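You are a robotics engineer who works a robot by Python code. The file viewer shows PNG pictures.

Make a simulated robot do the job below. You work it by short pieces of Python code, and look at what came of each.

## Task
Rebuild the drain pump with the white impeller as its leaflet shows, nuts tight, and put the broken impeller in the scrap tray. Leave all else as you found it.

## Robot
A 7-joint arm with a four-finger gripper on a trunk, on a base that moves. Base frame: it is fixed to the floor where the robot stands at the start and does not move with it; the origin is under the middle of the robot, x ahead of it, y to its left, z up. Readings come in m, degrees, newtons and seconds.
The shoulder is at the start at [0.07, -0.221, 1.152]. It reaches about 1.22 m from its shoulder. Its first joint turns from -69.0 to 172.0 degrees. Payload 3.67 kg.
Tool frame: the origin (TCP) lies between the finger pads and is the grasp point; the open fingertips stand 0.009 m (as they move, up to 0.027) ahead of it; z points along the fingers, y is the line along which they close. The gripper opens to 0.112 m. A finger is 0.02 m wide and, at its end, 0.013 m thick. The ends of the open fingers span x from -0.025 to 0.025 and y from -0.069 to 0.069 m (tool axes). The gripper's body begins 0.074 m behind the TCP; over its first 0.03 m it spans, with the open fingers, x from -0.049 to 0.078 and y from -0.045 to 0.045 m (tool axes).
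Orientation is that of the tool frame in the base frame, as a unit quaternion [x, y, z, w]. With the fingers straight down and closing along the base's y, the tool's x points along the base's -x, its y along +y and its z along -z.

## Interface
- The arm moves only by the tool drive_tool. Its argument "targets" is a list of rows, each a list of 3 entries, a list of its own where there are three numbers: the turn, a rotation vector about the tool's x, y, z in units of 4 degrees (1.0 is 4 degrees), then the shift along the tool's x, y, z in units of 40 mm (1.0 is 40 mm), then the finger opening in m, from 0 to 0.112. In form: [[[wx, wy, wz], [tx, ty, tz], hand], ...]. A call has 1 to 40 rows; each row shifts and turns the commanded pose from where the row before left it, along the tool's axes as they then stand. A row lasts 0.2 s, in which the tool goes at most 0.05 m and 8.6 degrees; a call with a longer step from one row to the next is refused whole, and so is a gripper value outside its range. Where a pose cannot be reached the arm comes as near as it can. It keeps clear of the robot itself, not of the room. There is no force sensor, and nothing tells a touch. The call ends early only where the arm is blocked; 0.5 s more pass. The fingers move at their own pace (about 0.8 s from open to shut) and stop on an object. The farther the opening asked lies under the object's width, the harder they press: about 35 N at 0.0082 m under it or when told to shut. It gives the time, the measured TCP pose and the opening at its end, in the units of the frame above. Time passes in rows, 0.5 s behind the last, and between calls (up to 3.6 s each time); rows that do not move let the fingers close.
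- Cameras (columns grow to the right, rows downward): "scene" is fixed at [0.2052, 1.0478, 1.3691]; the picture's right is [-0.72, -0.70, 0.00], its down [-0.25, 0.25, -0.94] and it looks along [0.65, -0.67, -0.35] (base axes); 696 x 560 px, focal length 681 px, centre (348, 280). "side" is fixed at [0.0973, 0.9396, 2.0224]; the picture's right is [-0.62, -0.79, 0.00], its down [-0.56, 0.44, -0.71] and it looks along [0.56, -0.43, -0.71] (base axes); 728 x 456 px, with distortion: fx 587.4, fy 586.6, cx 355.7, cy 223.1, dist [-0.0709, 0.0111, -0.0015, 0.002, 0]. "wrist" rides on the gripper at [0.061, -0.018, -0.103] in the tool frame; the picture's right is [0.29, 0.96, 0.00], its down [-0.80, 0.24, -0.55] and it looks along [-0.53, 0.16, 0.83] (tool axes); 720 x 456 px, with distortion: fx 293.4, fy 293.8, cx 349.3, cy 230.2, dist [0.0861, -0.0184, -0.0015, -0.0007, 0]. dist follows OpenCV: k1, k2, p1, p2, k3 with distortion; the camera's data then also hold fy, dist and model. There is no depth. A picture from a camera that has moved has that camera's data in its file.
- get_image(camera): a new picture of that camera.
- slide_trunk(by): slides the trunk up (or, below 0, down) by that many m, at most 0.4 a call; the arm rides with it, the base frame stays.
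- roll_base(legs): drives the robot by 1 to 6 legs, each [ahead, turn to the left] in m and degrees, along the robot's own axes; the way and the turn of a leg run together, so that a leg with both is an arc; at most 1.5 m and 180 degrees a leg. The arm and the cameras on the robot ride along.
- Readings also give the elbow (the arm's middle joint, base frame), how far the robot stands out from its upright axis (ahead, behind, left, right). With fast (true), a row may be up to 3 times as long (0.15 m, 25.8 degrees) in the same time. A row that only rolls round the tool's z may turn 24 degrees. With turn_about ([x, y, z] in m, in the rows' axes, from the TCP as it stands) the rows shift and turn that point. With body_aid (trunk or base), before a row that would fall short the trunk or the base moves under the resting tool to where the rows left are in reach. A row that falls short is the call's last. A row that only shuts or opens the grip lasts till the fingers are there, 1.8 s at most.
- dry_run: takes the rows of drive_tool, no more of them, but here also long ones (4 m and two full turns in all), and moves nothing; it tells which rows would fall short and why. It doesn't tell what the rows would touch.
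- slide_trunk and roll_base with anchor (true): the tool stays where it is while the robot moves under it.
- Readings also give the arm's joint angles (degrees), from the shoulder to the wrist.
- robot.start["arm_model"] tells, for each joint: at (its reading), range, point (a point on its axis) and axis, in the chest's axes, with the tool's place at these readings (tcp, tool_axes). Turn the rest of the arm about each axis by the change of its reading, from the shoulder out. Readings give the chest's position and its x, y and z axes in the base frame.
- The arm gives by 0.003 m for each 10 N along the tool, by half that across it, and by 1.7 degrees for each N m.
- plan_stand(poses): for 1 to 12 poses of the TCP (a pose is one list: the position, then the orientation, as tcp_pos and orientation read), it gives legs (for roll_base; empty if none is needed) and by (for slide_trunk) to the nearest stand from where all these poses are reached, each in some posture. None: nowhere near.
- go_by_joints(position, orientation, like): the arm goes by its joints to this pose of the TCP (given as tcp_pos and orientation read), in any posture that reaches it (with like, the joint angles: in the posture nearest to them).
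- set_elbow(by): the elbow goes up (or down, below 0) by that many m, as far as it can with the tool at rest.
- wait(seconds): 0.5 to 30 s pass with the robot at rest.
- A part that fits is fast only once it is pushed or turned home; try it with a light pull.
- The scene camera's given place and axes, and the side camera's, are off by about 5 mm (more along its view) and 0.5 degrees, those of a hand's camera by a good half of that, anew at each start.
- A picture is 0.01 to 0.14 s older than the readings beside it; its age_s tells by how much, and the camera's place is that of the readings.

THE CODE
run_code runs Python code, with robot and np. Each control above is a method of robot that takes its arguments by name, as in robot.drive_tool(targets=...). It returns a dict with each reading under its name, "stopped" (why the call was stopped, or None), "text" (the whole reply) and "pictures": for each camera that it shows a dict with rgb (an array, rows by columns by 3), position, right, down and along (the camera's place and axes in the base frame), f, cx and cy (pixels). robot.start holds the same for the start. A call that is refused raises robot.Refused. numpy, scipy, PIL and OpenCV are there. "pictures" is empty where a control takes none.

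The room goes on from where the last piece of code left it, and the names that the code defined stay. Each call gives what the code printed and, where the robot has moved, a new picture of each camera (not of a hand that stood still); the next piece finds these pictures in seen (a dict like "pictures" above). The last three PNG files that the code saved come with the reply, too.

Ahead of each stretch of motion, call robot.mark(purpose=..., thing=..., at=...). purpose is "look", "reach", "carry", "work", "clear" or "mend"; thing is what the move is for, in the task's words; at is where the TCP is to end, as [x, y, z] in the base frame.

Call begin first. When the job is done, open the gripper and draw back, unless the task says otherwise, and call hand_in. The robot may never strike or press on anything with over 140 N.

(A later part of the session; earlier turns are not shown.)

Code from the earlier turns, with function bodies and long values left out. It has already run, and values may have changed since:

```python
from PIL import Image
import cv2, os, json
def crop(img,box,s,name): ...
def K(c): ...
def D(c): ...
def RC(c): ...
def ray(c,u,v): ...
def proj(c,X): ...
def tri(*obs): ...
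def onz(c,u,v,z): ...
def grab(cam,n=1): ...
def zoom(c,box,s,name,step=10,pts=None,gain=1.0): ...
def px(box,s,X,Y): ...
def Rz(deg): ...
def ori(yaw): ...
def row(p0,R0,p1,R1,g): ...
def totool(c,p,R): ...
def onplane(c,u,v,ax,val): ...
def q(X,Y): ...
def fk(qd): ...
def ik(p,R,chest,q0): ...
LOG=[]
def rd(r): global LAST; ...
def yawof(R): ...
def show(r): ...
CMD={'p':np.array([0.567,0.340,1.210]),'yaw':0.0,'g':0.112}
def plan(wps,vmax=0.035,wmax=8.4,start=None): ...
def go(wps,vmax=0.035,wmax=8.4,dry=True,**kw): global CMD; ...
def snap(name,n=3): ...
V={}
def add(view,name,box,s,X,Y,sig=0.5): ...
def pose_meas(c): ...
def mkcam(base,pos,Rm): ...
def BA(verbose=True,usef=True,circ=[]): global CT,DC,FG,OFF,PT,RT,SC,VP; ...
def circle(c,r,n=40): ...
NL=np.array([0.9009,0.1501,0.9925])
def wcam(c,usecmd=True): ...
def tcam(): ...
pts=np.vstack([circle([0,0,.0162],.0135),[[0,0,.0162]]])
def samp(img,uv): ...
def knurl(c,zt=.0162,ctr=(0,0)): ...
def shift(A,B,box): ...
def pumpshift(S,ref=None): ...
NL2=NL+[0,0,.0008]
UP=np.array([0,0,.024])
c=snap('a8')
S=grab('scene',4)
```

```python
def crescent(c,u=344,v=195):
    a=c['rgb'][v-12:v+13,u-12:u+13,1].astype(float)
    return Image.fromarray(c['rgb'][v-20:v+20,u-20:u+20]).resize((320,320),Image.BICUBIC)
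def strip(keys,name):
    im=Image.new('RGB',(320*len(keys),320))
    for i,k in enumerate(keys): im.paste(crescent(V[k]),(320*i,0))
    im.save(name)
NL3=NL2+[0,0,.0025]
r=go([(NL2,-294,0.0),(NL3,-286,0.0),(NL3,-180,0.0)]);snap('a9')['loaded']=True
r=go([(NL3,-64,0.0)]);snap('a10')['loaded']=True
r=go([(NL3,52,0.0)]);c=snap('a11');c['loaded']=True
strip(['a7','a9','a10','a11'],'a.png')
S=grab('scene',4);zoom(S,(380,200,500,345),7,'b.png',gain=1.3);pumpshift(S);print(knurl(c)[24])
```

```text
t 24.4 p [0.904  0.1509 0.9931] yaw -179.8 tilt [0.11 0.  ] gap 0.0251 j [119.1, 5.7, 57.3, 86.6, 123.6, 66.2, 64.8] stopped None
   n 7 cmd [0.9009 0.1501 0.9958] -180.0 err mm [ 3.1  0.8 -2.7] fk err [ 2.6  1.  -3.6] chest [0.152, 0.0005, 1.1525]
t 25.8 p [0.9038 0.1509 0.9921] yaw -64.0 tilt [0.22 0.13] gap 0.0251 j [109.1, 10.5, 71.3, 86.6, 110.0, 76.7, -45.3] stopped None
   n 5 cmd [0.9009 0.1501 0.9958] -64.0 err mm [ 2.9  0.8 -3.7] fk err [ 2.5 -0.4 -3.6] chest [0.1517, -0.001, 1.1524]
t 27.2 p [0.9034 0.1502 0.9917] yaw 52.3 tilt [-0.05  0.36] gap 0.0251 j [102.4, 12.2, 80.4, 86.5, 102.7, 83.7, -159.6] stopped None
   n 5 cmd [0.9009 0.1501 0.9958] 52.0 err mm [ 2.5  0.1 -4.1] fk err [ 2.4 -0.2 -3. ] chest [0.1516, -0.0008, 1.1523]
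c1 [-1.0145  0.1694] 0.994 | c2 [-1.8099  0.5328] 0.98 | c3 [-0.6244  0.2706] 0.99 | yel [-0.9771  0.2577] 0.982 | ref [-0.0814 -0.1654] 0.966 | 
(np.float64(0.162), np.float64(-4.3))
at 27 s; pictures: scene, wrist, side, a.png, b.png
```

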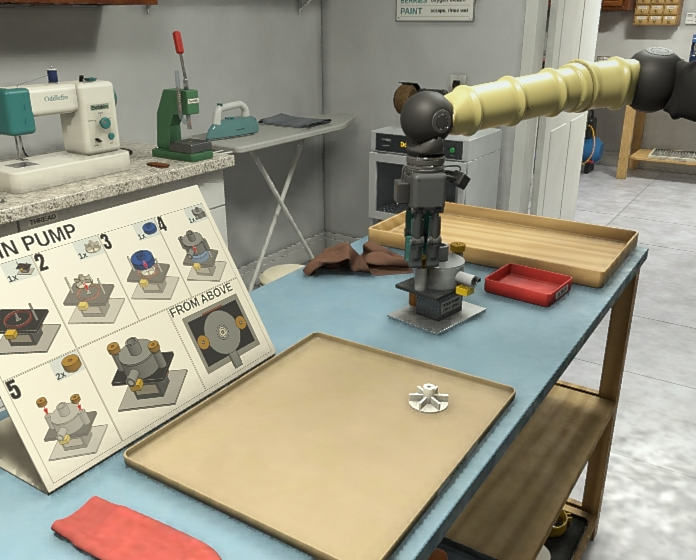

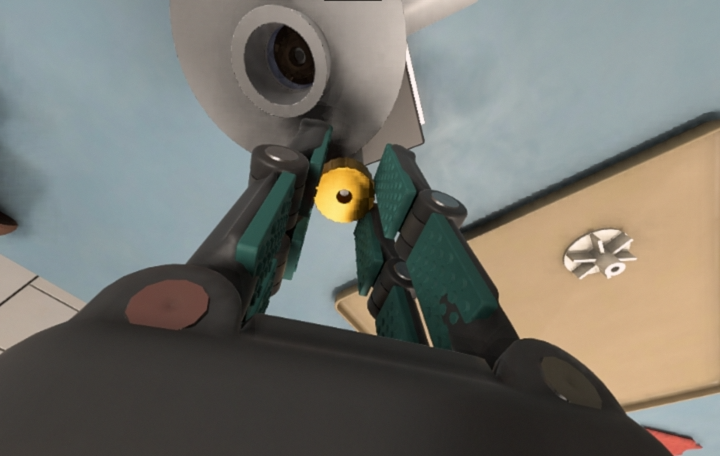

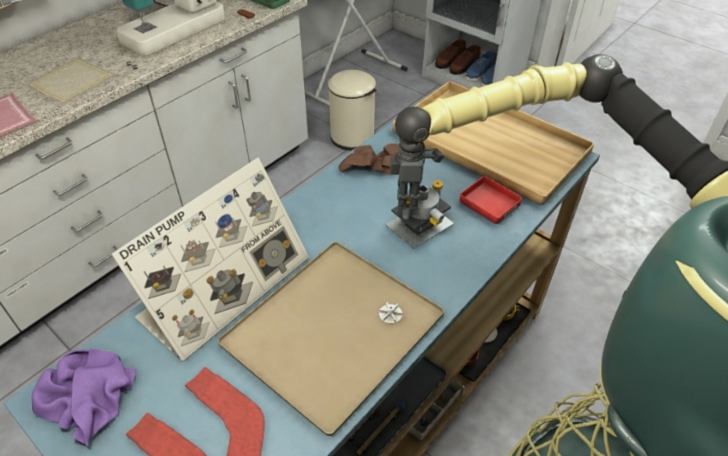

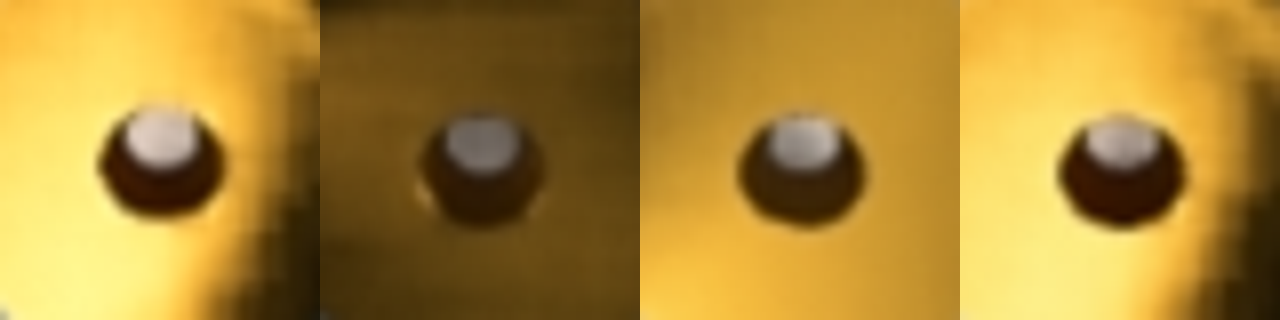

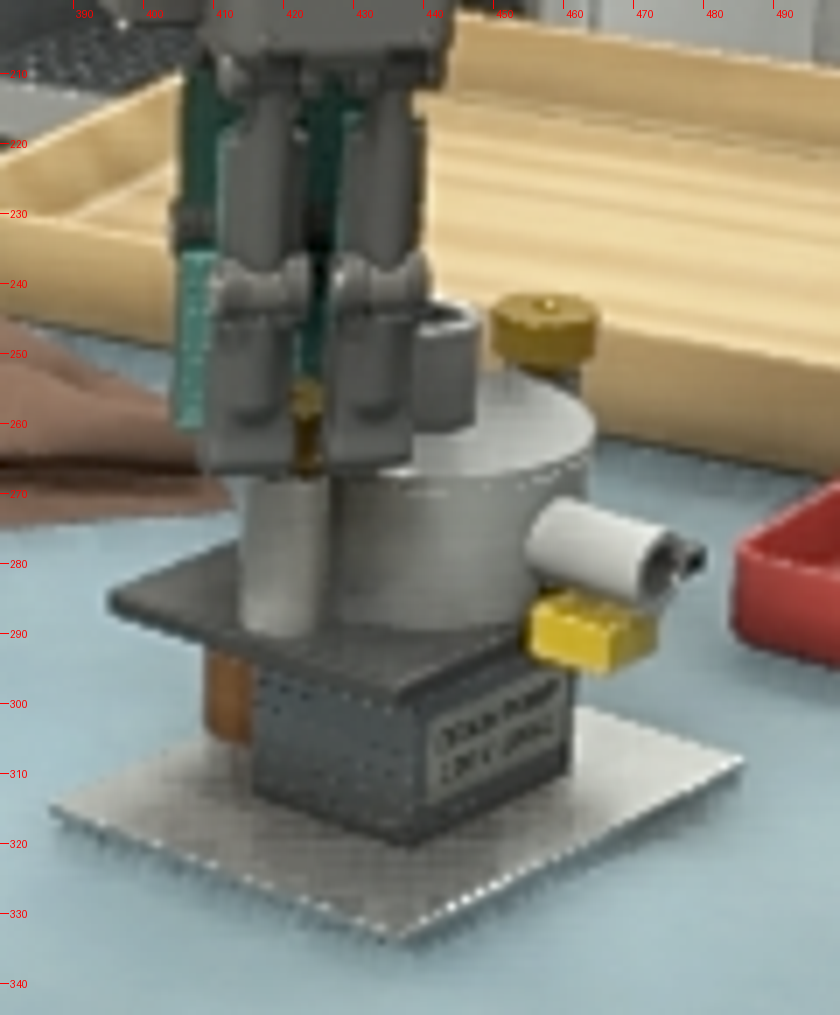

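```python
CH=np.mean([l[1]['chest position'] for l in LOG],0);print(CH)
for s,l in LOG:
    p,R,_=fk(l['joint angles']);print(s['yaw'],((p+CH-s['p'])*1000).round(1),((np.array(l['tcp_pos'])-s['p'])*1000).round(1),np.degrees(R.apply([0,0,1])[:2]).round(2),l['trunk travel left (down, up)'],np.round(l['chest axes'][2],4))
print(r['text'])
```

```text
[ 0.1515 -0.0004  1.1523]
-175.0 [ 1.1 -1.5 -0.4] [ 0.4 -0.8 -2.8] [-0.2   0.01] [-0.6, 0.24] [ 0.0005 -0.0004  1.    ]
-280.0 [ 1.5 -0.1 -1.5] [ 0.1 -0.3 -2.8] [-0.06 -0.01] [-0.6, 0.24] [ 0.0002 -0.0003  1.    ]
-294.0 [ 1.3 -0.4 -0.3] [ 1.9 -0.1 -1.1] [-0.32  0.08] [-0.6, 0.24] [ 0.     -0.0002  1.    ]
-234.0 [ 2.  -0.4 -0.8] [ 1.7  0.3 -1.3] [-0.09 -0.09] [-0.6, 0.24] [-0.0004 -0.0002  1.    ]
-90.0 [ 2.6 -0.4  0.5] [ 2.4  0.  -0.9] [0.22 0.01] [-0.6, 0.24] [ 0.0001 -0.0003  1.    ]
52.0 [2.3 0.3 0.5] [ 2.7 -0.1 -1.3] [-0.    0.22] [-0.6, 0.24] [ 0.0001 -0.0003  1.    ]
52.0 [ 2.3  0.3 -2. ] [ 2.7 -0.1 -3.8] [-0.    0.22] [-0.6, 0.24] [ 0.0004 -0.0003  1.    ]
-294.0 [ 2.6  0.2 -1.5] [ 3.6  0.6 -0.6] [-0.1   0.14] [-0.6, 0.24] [0.0002 0.0001 1.    ]
-180.0 [ 2.2  0.2 -3.3] [ 3.1  0.8 -2.7] [0.17 0.03] [-0.6, 0.24] [0.0005 0.0002 1.    ]
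-64.0 [ 2.5  0.3 -3.2] [ 2.9  0.8 -3.7] [0.22 0.11] [-0.6, 0.24] [0.0006 0.0001 1.    ]
52.0 [ 2.5  0.2 -2.6] [ 2.5  0.1 -4.1] [-0.02  0.28] [-0.6, 0.24] [0.0005 0.0003 1.    ]
t: 27.2
tcp_pos: [0.9034, 0.1502, 0.9917]
orientation: [-0.441, 0.898, 0.003, 0.001]
finger_gap: 0.0251
joint angles: [102.4, 12.2, 80.4, 86.5, 102.7, 83.7, -159.6]
elbow: [0.7269, -0.296, 1.2542]
joints allow a turn about the tool's z of: [360.0, -10.0]
trunk travel left (down, up): [-0.6, 0.24]
robot x, y, heading: [0.1511, 0.0011, -0.0]
stands out: [0.806, 0.28, 0.3, 0.376]
chest position: [0.1516, -0.0008, 1.1523]
chest axes: [[1.0, 0.0001, -0.0005], [-0.0001, 1.0, -0.0003], [0.0005, 0.0003, 1.0]]
at 27 s; pictures: none, as the robot has not moved
```

```python
def fkerr(r=None):
    r=r or LAST
    return (fk(r['joint angles'])[0]+CH-CMD['p'])*1000
def unscrew(P,y0,y1,first=False,pull=.003):
    """P: grip pose for this stroke"""
    w=[]
    if not first:
        w=[(CMD['p']-[0,0,.002],y1,0.036),(P+UP,y1-8,0.036,2),(P+UP,y0+8,0.036),(P,y0,0.036,2)]
    w+=[(P,y0,0.0),(P,y1-8,0.0),(P+[0,0,.0009+pull],y1,0.0)]
    r=go(w);print('   fkerr',fkerr().round(1));return r
PL=NL+[0,0,.0019]
r=unscrew(PL,-294,52);c=snap('a12');c['loaded']=True
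strip(['a7','a11','a12'],'a.png')
S=grab('scene',4);zoom(S,(380,200,500,345),7,'b.png',gain=1.3);pumpshift(S);print(knurl(c)[24])
```

```text
t 35.6 p [0.9036 0.1495 0.9928] yaw 52.1 tilt [-0.36 -0.05] gap 0.0266 j [102.9, 12.0, 79.8, 86.4, 103.4, 83.6, -159.7] stopped None
   n 37 cmd [0.9009 0.1501 0.9983] 52.0 err mm [ 2.7 -0.6 -5.5] fk err [ 1.6 -0.5 -5.4] chest [0.1518, -0.0011, 1.1519]
   fkerr [ 1.4  0.3 -4.4]
c1 [-1.7382  0.0493] 0.992 | c2 [-1.7958  0.0434] 0.952 | c3 [-0.919   0.3752] 0.987 | yel [-1.7694  0.4062] 0.98 | ref [-0.0942 -0.1732] 0.966 | 
(np.float64(0.123), np.float64(3.7))
at 36 s; pictures: scene, wrist, side, a.png, b.png
```

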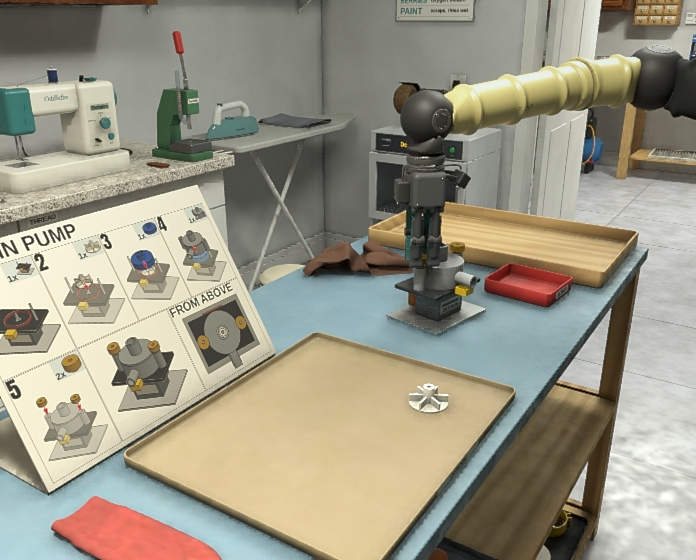

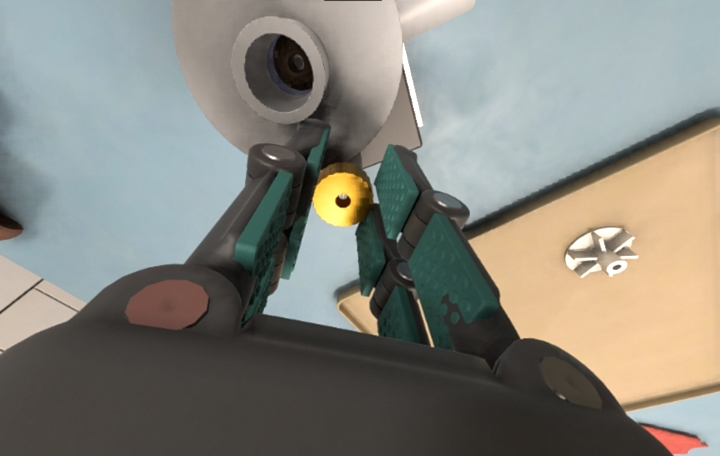

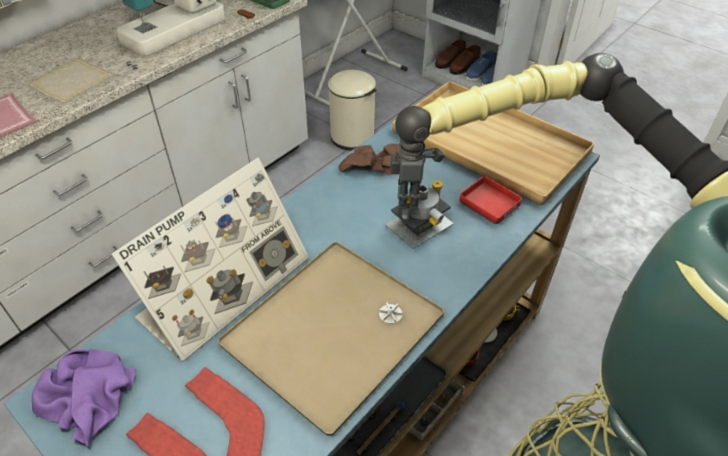

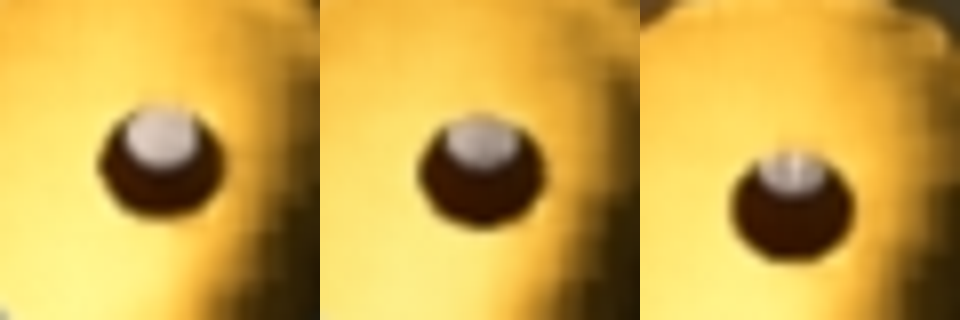

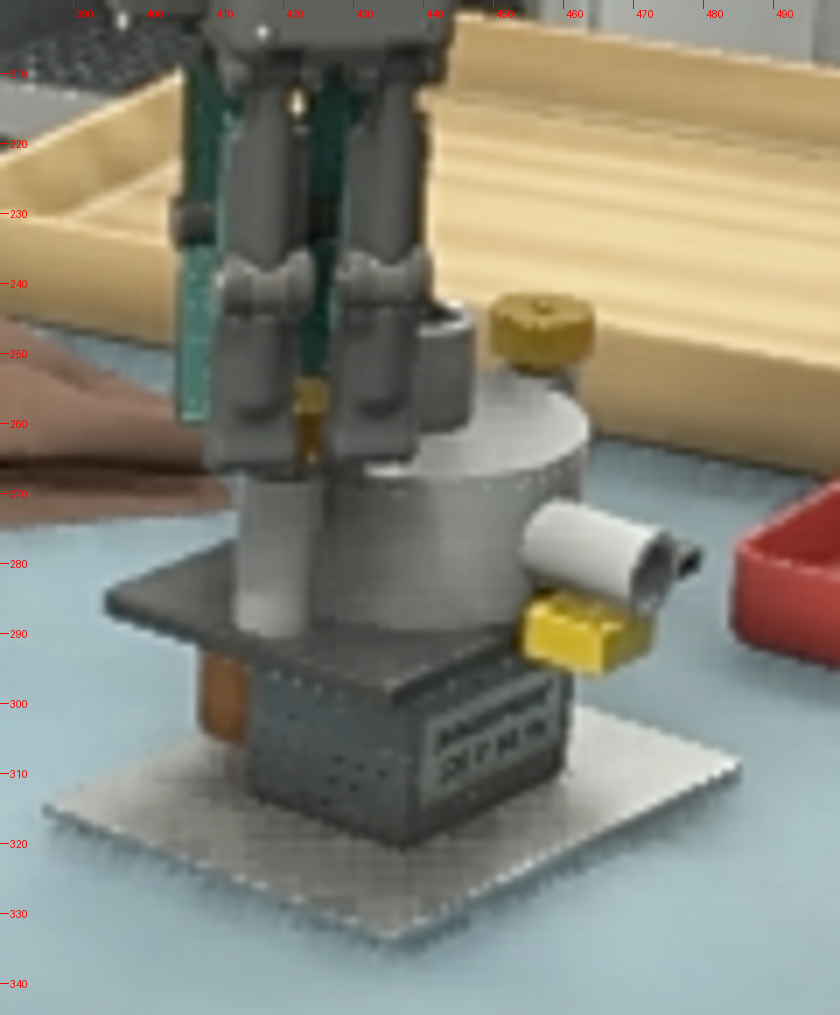

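```python
def hole(c,u=344,v=196,w=16):
    a=c['rgb'][v-w:v+w+1,u-w:u+w+1].astype(float)
    R=a[...,0];B=a[...,2];loc=cv2.medianBlur(c['rgb'][...,0],31)[v-w:v+w+1,u-w:u+w+1].astype(float)
    big=cv2.resize(R/loc,None,fx=8,fy=8,interpolation=cv2.INTER_CUBIC)
    m=(big<0.66).astype(np.uint8)
    n,lab,st,ce=cv2.connectedComponentsWithStats(m)
    best=max([i for i in range(1,n) if st[i,0]>0 and st[i,1]>0 and st[i,0]+st[i,2]<m.shape[1] and st[i,1]+st[i,3]<m.shape[0]],key=lambda i:st[i,4])
    x,y,ww,hh=st[best,:4]
    return np.array([u-w+(x+ww/2)/8-.5, v-w+(y+hh)/8-.5-ww/8*0.455]),ww/8
for k in('a3','a4','a5','a6','a7','a8','a10','a11','a12'):
    try:
        h,w=hole(V[k]);print(k,h.round(1),w,(onplane(tcam(),*h,2,.0162)*1000).round(1))
    except Exception as e:print(k,e)
zoom(c,(300,150,390,240),10,'a.png',pts=proj(tcam(),pts))
```

```text
a3 [345.1 194.2] 14.625 [ 0.6  0.3 16.2]
a4 [343.9 194.5] 15.625 [ 0.3 -0.2 16.2]
a5 [343.7 194.4] 15.875 [ 0.3 -0.3 16.2]
a6 [343.6 194.8] 15.625 [ 0.2 -0.3 16.2]
a7 [343.6 194.8] 15.625 [ 0.2 -0.3 16.2]
a8 [345.1 194.5] 14.875 [ 0.5  0.3 16.2]
a10 [343.8 195.8] 15.625 [-0.3 -0.1 16.2]
a11 [343.6 196.1] 15.625 [-0.5 -0.1 16.2]
a12 [342.5 200.4] 15.25 [-2.7  0.  16.2]
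at 36 s; pictures: a.png
```

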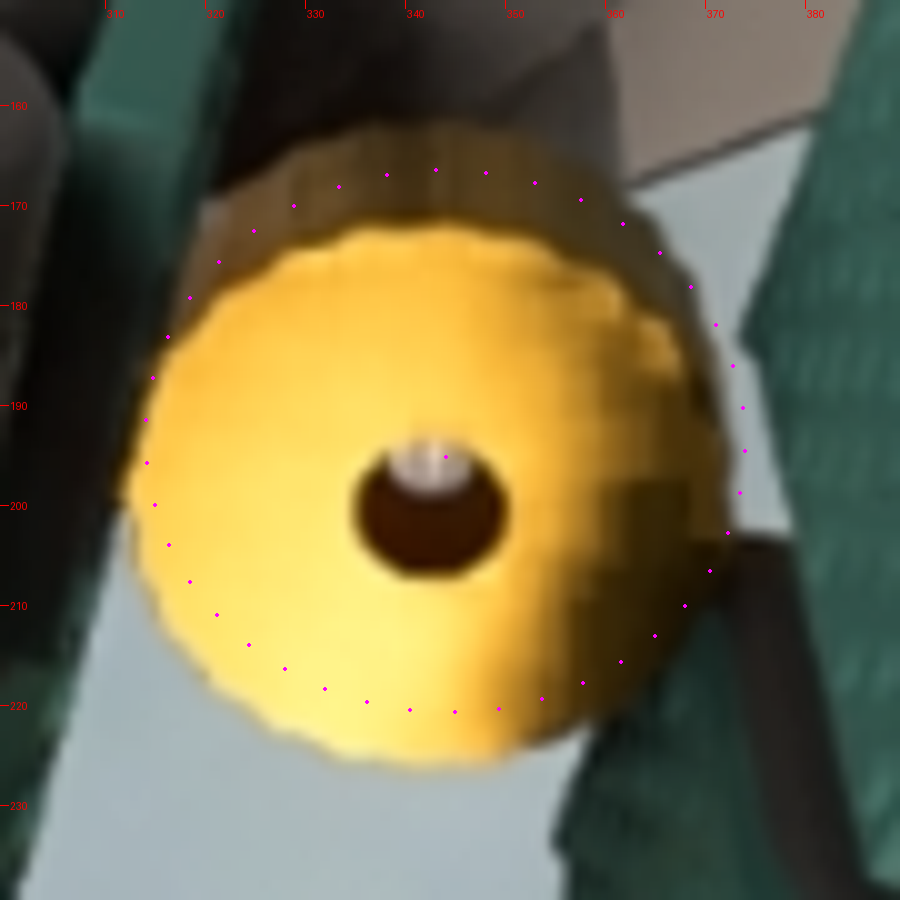

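```python
def nutoff(c,zt=.0160):
    h,w=hole(c);t=onplane(tcam(),*h,2,zt);t[2]=0
    return t,ori(CMD['yaw']).apply(t),w
cnt=[0]
def unscrew(P,y0,y1,first=False,pull=.003):
    if not first:
        go([(CMD['p']-[0,0,.002],y1,0.036),(P+UP,y1-8,0.036,2),(P+UP,y0+8,0.036),(P,y0,0.036,2)])
    cnt[0]+=1
    c=snap('g%d'%cnt[0],2);t,d,w=nutoff(c);print('   nut off',(t*1000).round(1),w)
    assert np.linalg.norm(t)<.004 and 13<w<17.5
    w=[]
    if np.linalg.norm(t)>.0006: P=P+d;w=[(P,y0,CMD['g'])]
    w+=[(P,y0,0.0),(P,y1-8,0.0),(P+[0,0,.0009+pull],y1,0.0)]
    r=go(w);c=snap('e%d'%cnt[0],2);c['loaded']=True
    t,d,w=nutoff(c);e=fkerr()
    print('   fkerr',e.round(1),'nut off',(t*1000).round(1),'knurl',knurl(c,ctr=t[:2])[24])
    return P+[0,0,.0009],e
PL=np.array([0.9014,0.1520,NL[2]+.0026])
PL,e=unscrew(PL,-294,52)
strip(['a7','a11','a12','e1'],'a.png')
S=grab('scene',4);zoom(S,(380,200,500,345),7,'b.png',gain=1.3);pumpshift(S)
```

```text
t 40.0 p [0.9028 0.1516 0.9927] yaw 65.8 tilt [0.03 0.16] gap 0.0361 j [132.8, -7.5, 35.6, 86.5, 153.6, 52.6, 161.3] stopped None
   n 20 cmd [0.9014 0.152  0.9951] -294.0 err mm [ 1.4 -0.4 -2.4] fk err [ 0.9 -0.9 -3.6] chest [0.1512, -0.0008, 1.1512]
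   nut off [-1.1 -1.8  0. ] 15.25
t 44.1 p [0.906  0.1526 0.9933] yaw 51.7 tilt [-0.1   0.21] gap 0.0247 j [103.0, 11.7, 79.7, 85.9, 103.4, 83.4, -159.5] stopped None
   n 18 cmd [0.9035 0.1522 0.999 ] 52.0 err mm [ 2.5  0.4 -5.7] fk err [ 1.7  1.2 -4.9] chest [0.1516, 0.0003, 1.1523]
   fkerr [ 1.7  0.6 -4.2] nut off [-0.9 -0.   0. ] knurl (np.float64(0.115), np.float64(-3.4))
c1 [-2.4731 -0.2747] 0.993 | c2 [-3.9785  0.6668] 0.951 | c3 [-1.4832  0.4633] 0.991 | yel [-2.6769  0.3832] 0.981 | ref [-0.1205 -0.1822] 0.965 |
at 44 s; pictures: scene, wrist, side, a.png, b.png
```

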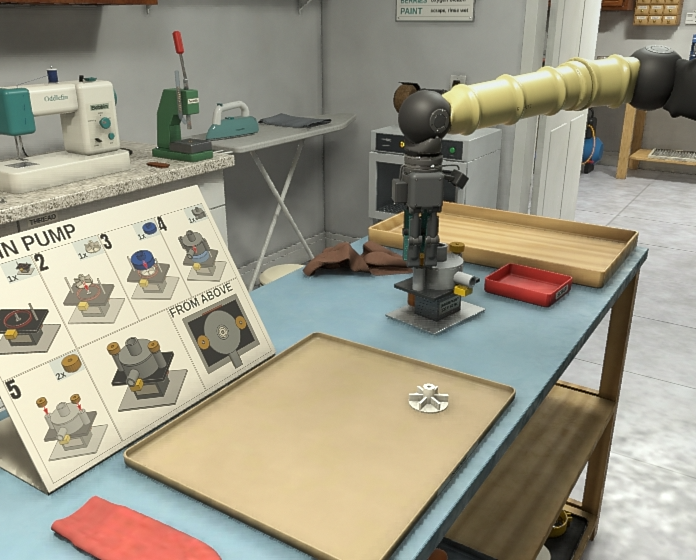

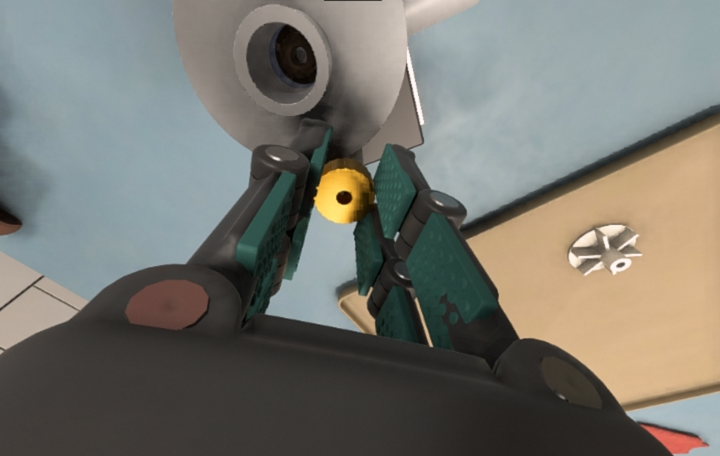

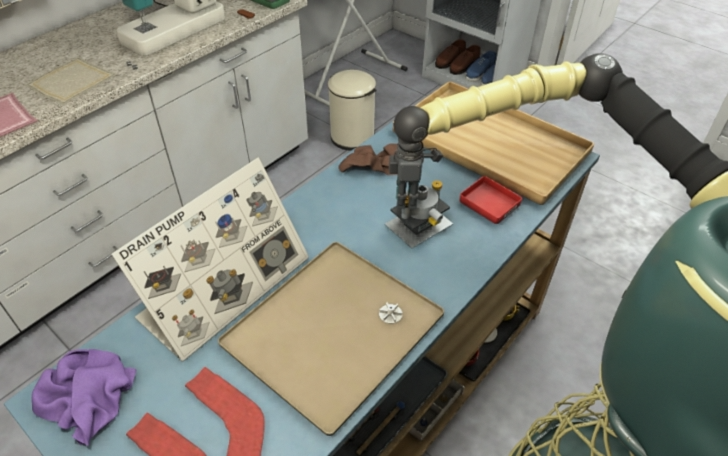

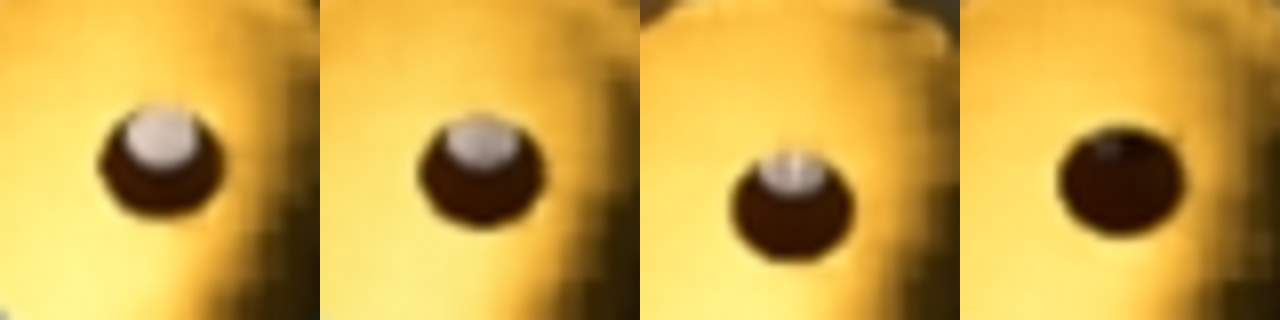

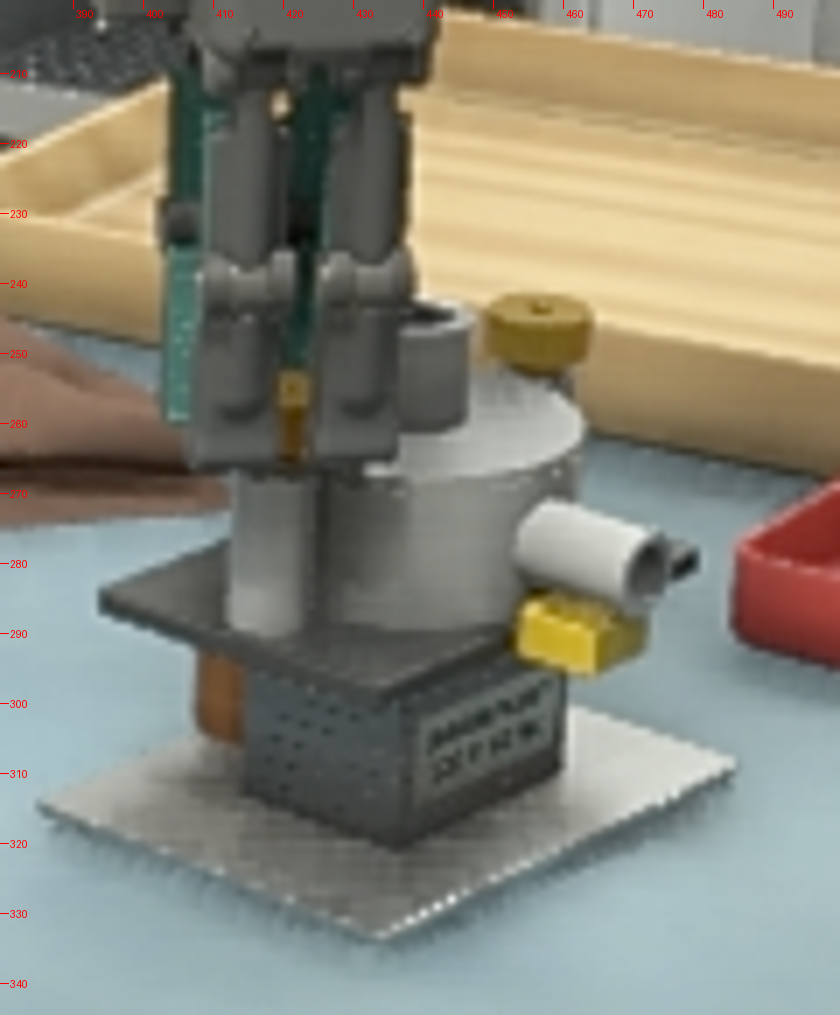

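```python
DR=np.array([-.0014,-.0008,0])
def unscrew(P,y0,y1,first=False,pull=.003):
    if not first:
        go([(CMD['p']-[0,0,.002],y1,0.036),(P+UP,y1-8,0.036,2),(P+UP,y0+8,0.036),(P,y0,0.036,2)])
    cnt[0]+=1
    c=snap('g%d'%cnt[0],2);t,d,w=nutoff(c,.0155);print('   nut off',(t*1000).round(1),w)
    assert np.linalg.norm(t)<.004 and 13<w<17.5
    w=[]
    if np.linalg.norm(t)>.0008: P=P+d;w=[(P,y0,CMD['g'])]
    ym=y0+94
    w+=[(P,y0,0.0),(P,ym,0.0),(P+DR*.7+[0,0,.0005],ym+8,0.0),(P+DR*.7+[0,0,.0005],y1-8,0.0),(P+DR+[0,0,.0009+pull],y1,0.0)]
    r=go(w);c=snap('e%d'%cnt[0],2);c['loaded']=True
    t,d,w=nutoff(c,.0155);e=fkerr()
    print('   fkerr',e.round(1),'nut off',(t*1000).round(1),'knurl',knurl(c,ctr=t[:2])[24])
    return P+[0,0,.0009],e
PL=PL+[.0012,.0008,0]
for i in range(2):
    PL,e=unscrew(PL,-294,52);S=grab('scene',3);pumpshift(S)
    if e[2]>-2.6: print('FREE?');break
strip(['e1']+['e%d'%k for k in range(2,cnt[0]+1)],'a.png')
zoom(S,(380,200,500,345),7,'b.png',gain=1.3)
```

```text
t 48.5 p [0.9073 0.1539 0.9949] yaw 65.8 tilt [-0.12  0.19] gap 0.0357 j [132.2, -7.1, 36.3, 85.6, 152.7, 53.6, 161.8] stopped None
   n 20 cmd [0.9047 0.153  0.996 ] -294.0 err mm [ 2.6  0.9 -1.1] fk err [ 2.7  0.5 -2.4] chest [0.1522, 0.0002, 1.1506]
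   nut off [0.4 0.3 0. ] 15.0
t 52.8 p [0.9062 0.1522 0.9971] yaw 52.2 tilt [-0.15  0.31] gap 0.0256 j [102.8, 11.9, 80.3, 85.9, 103.2, 83.8, -159.9] stopped None
   n 18 cmd [0.9033 0.1522 0.9999] 52.0 err mm [ 2.9 -0.  -2.8] fk err [ 2.7 -0.7 -2.1] chest [0.1519, -0.0009, 1.1526]
   fkerr [ 2.4 -0.2 -2. ] nut off [ 0.4 -0.3  0. ] knurl (np.float64(0.084), np.float64(-0.1))
c1 [-2.4016 -0.1337] 0.993 | c2 [-3.315   0.2558] 0.983 | c3 [-1.7056  0.454 ] 0.988 | yel [-2.7325  0.3131] 0.983 | ref [-0.1184 -0.1854] 0.965 | 
FREE?
at 53 s; pictures: scene, wrist, side, a.png, b.png
```

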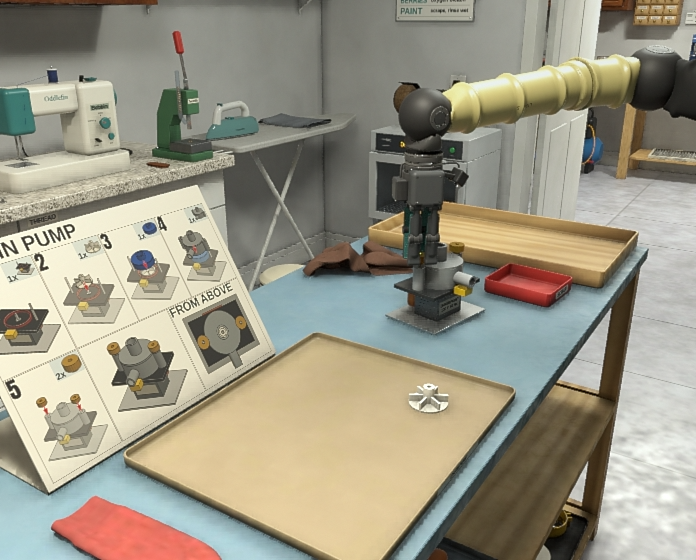

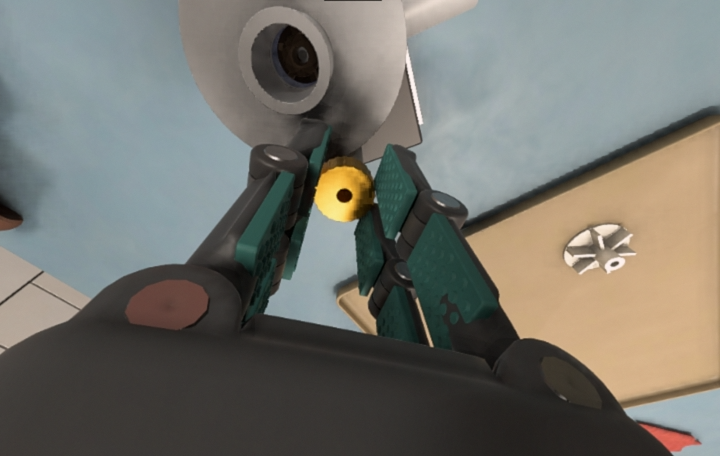

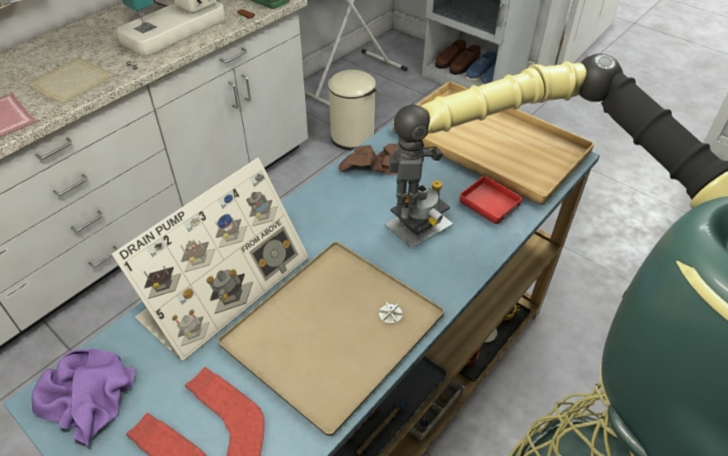

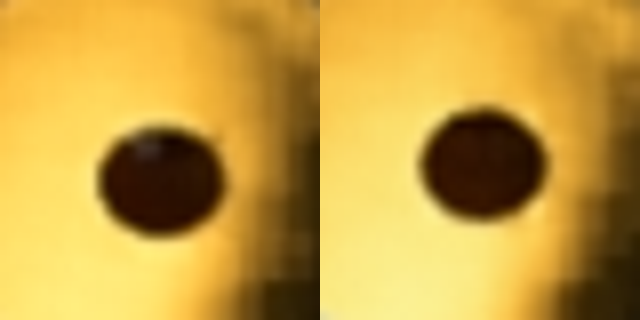

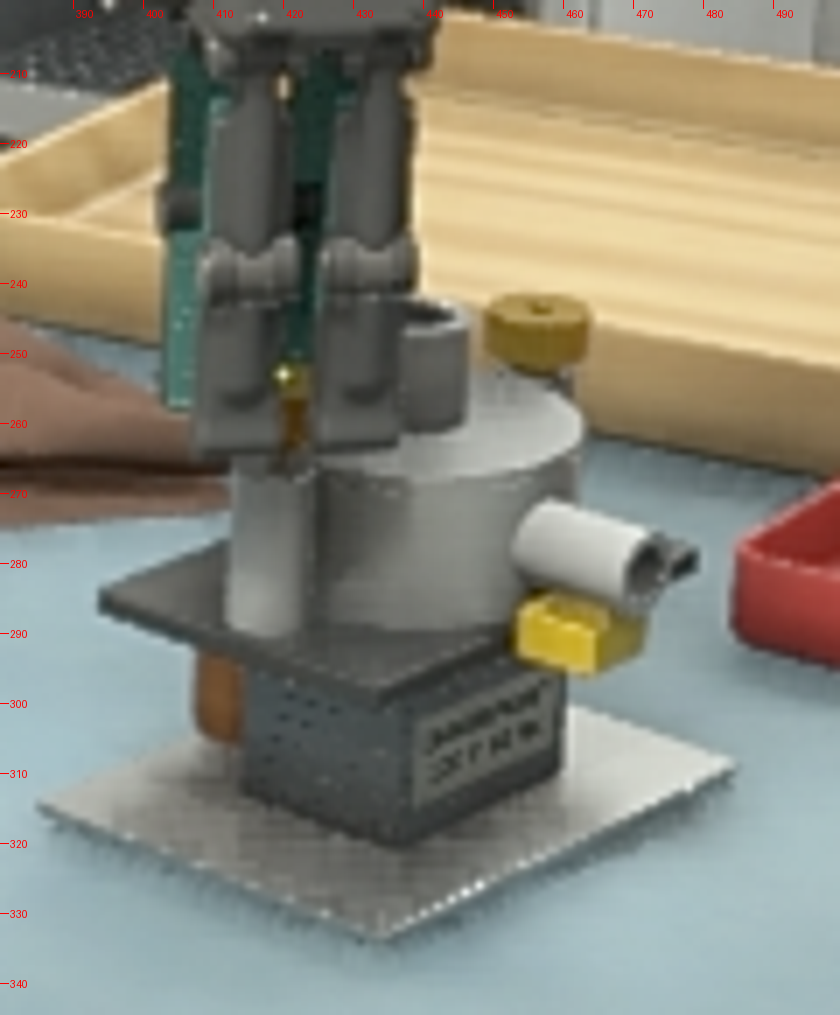

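```python
TRAYZ=None
robot.mark(purpose='carry',thing='first nut',at=[0.86,0.345,0.88])
r=go([(CMD['p']+[0,0,.005],52,0.0,1)]);e=fkerr();print(e)
S=grab('scene',3);pumpshift(S)
if e[2]>-3:
    r=go([(CMD['p']+[0,0,.02],46,0.0,2)])
c=snap('l1');print(nutoff(c,.0155))
S=grab('scene',4);zoom(S,(380,190,500,345),7,'b.png',gain=1.3);pumpshift(S)
zoom(c,(220,0,460,260),4,'a.png')
print('imp base', [onz(SC,*px((395,370),14,X,Y),z) for X,Y in [(477,612)] for z in(.848,.850,.852,.854)])
```

```text
t 53.2 p [0.9071 0.1526 1.0002] yaw 52.1 tilt [0.05 0.15] gap 0.0256 j [103.1, 11.9, 80.4, 85.9, 103.3, 84.0, -159.7] stopped None
   n 1 cmd [0.9033 0.1522 1.0049] 52.0 err mm [ 3.8  0.4 -4.7] fk err [ 2.7 -0.8 -2.6] chest [0.1518, -0.0009, 1.1526]
[ 2.4989 -0.3095 -2.5924]
c1 [-2.4253 -0.1655] 0.993 | c2 [-3.3476  0.2512] 0.982 | c3 [-1.6876  0.4775] 0.988 | yel [-2.7214  0.2992] 0.984 | ref [-0.1081 -0.1696] 0.966 | 
t 54.8 p [0.9045 0.154  1.0226] yaw 46.2 tilt [-0.26  0.02] gap 0.0256 j [104.5, 11.7, 80.8, 85.2, 105.0, 85.3, -154.3] stopped None
   n 2 cmd [0.9033 0.1522 1.0249] 46.0 err mm [ 1.2  1.8 -2.3] fk err [ 2.2 -0.9 -1.1] chest [0.1516, -0.001, 1.1526]
(array([ 0.0005, -0.0003,  0.    ]), array([-0.0002, -0.0005,  0.    ]), np.float64(15.75))
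c1 [-2.426  -0.1931] 0.993 | c2 [-3.3427  0.2756] 0.98 | c3 [-1.761   0.4738] 0.987 | yel [-2.6971  0.3062] 0.983 | ref [-0.1288 -0.172 ] 0.969 | 
imp base [array([0.702 , 0.3786, 0.848 ]), array([0.7001, 0.3812, 0.85  ]), array([0.6982, 0.3838, 0.852 ]), array([0.6963, 0.3863, 0.854 ])]
at 55 s; pictures: scene, wrist, side, b.png, a.png
```

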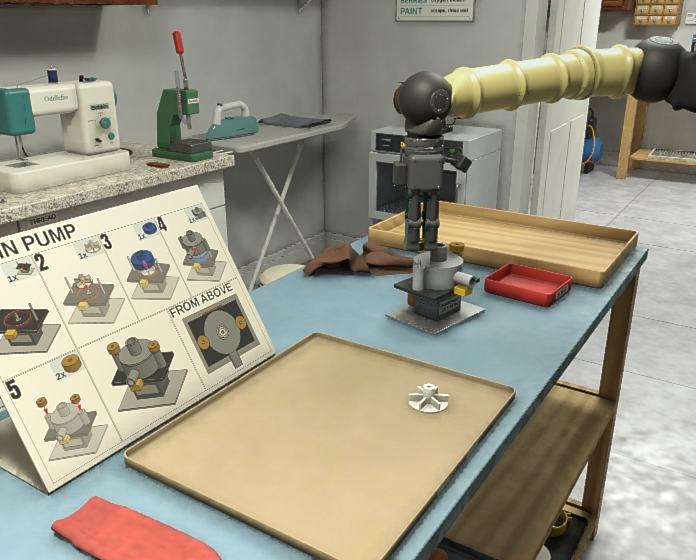

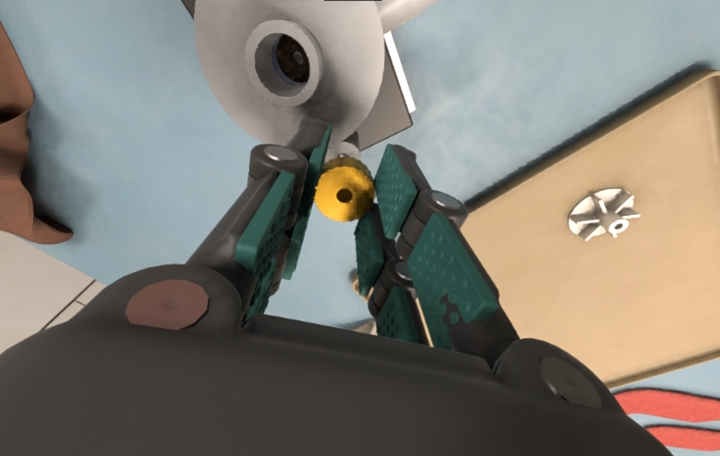

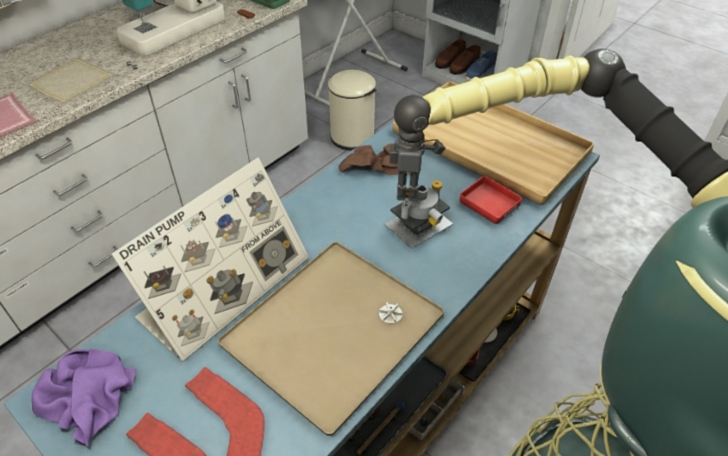

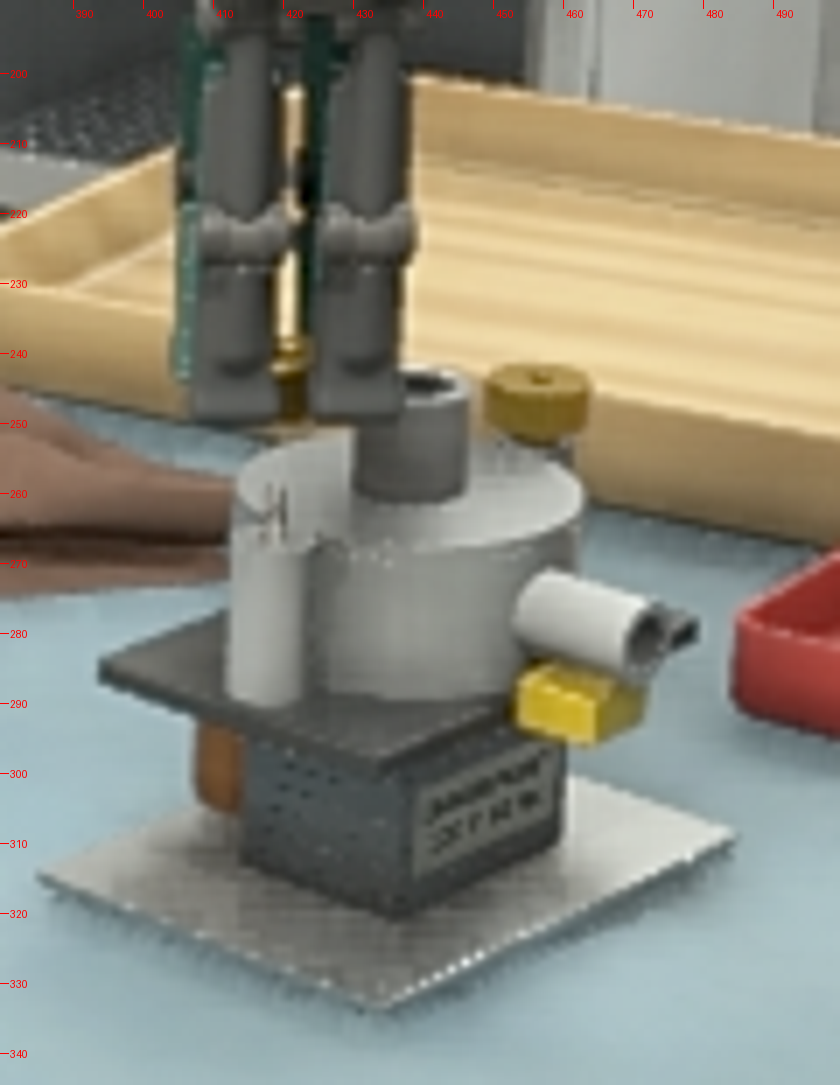

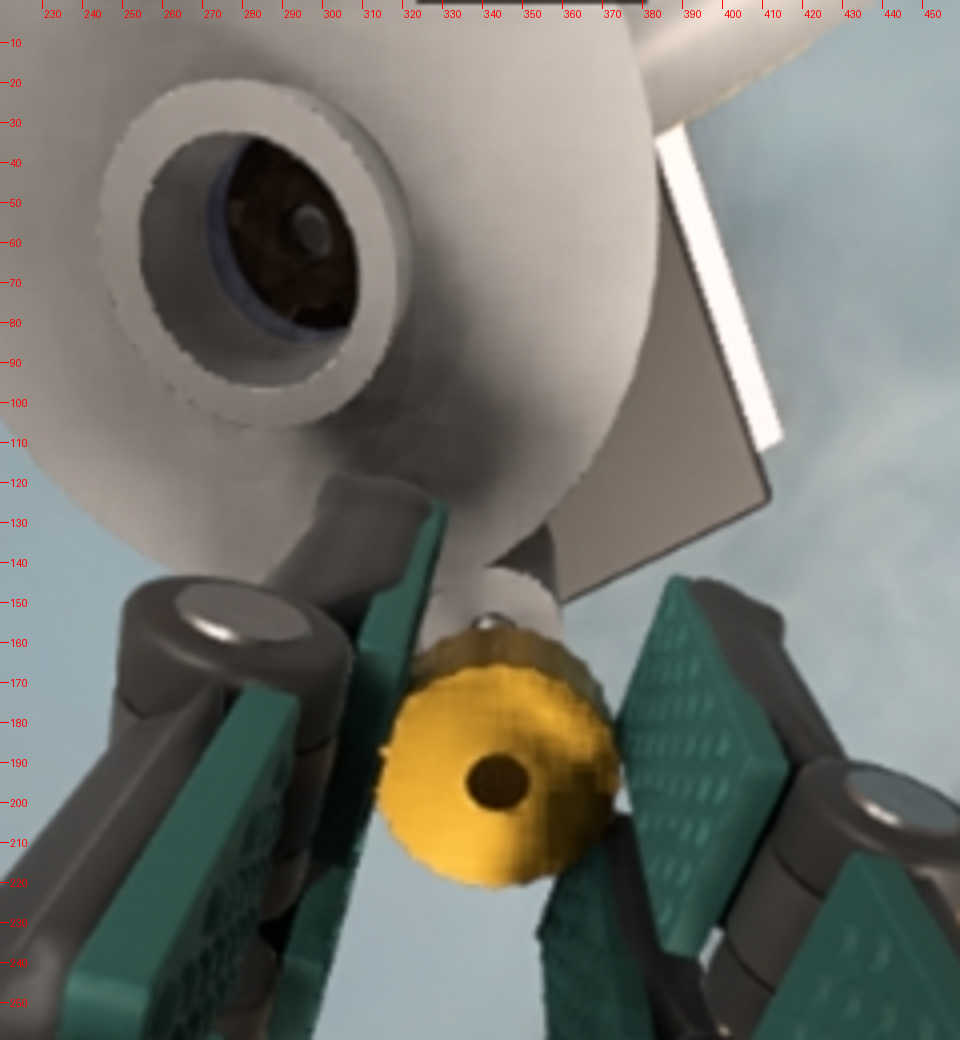

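```python
print([onz(SC,u,v,.864).round(3) for u,v in [(316,333),(515,390),(124,456)]])
N1=np.array([0.895,0.368,0.8848])
robot.mark(purpose='carry',thing='first nut',at=N1.tolist())
r=go([([0.901,0.235,1.02],-4,0.0),([0.896,0.335,0.965],-70,0.0),(N1+[0,0,.025],-110,0.0),(N1+[0,0,.006],-110,0.0,2)])
e0=fkerr();c=snap('n1a');print(nutoff(c,.0155),e0)
r=go([(N1,-110,0.0,2)]);e1=fkerr();print(e1)
c=snap('n1b');print(nutoff(c,.0155))
S=grab('scene',4);u=proj(SC,N1)[0].astype(int);zoom(S,(u[0]-45,u[1]-40,u[0]+45,u[1]+40),10,'b.png',gain=1.3)
```

```text
[array([0.98 , 0.333, 0.864]), array([0.635, 0.264, 0.864]), array([0.896, 0.736, 0.864])]
t 59.6 p [0.8973 0.3688 0.8897] yaw -110.2 tilt [ 0.13 -0.19] gap 0.0256 j [102.9, -15.5, 64.3, 61.2, 116.0, 71.7, -0.2] stopped None
   n 21 cmd [0.895  0.368  0.8908] -110.0 err mm [ 2.3  0.8 -1.1] fk err [ 2.   0.7 -0.5] chest [0.1516, -0.0009, 1.1528]
(array([ 0.0004, -0.0003,  0.    ]), array([-0.0001,  0.0005,  0.    ]), np.float64(15.5)) [ 1.9746  1.1358 -0.8091]
t 60.2 p [0.8975 0.369  0.885 ] yaw -110.0 tilt [0.03 0.16] gap 0.0256 j [102.5, -15.5, 64.2, 61.0, 115.9, 71.5, -0.4] stopped None
   n 2 cmd [0.895  0.368  0.8848] -110.0 err mm [2.5 1.  0.2] fk err [2.3 1.1 0.3] chest [0.151, -0.0002, 1.152]
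[2.8557 0.8632 0.5556]
(array([ 0.0004, -0.0003,  0.    ]), array([-0.0002,  0.0005,  0.    ]), np.float64(15.375))
at 60 s; pictures: scene, wrist, side, b.png
```

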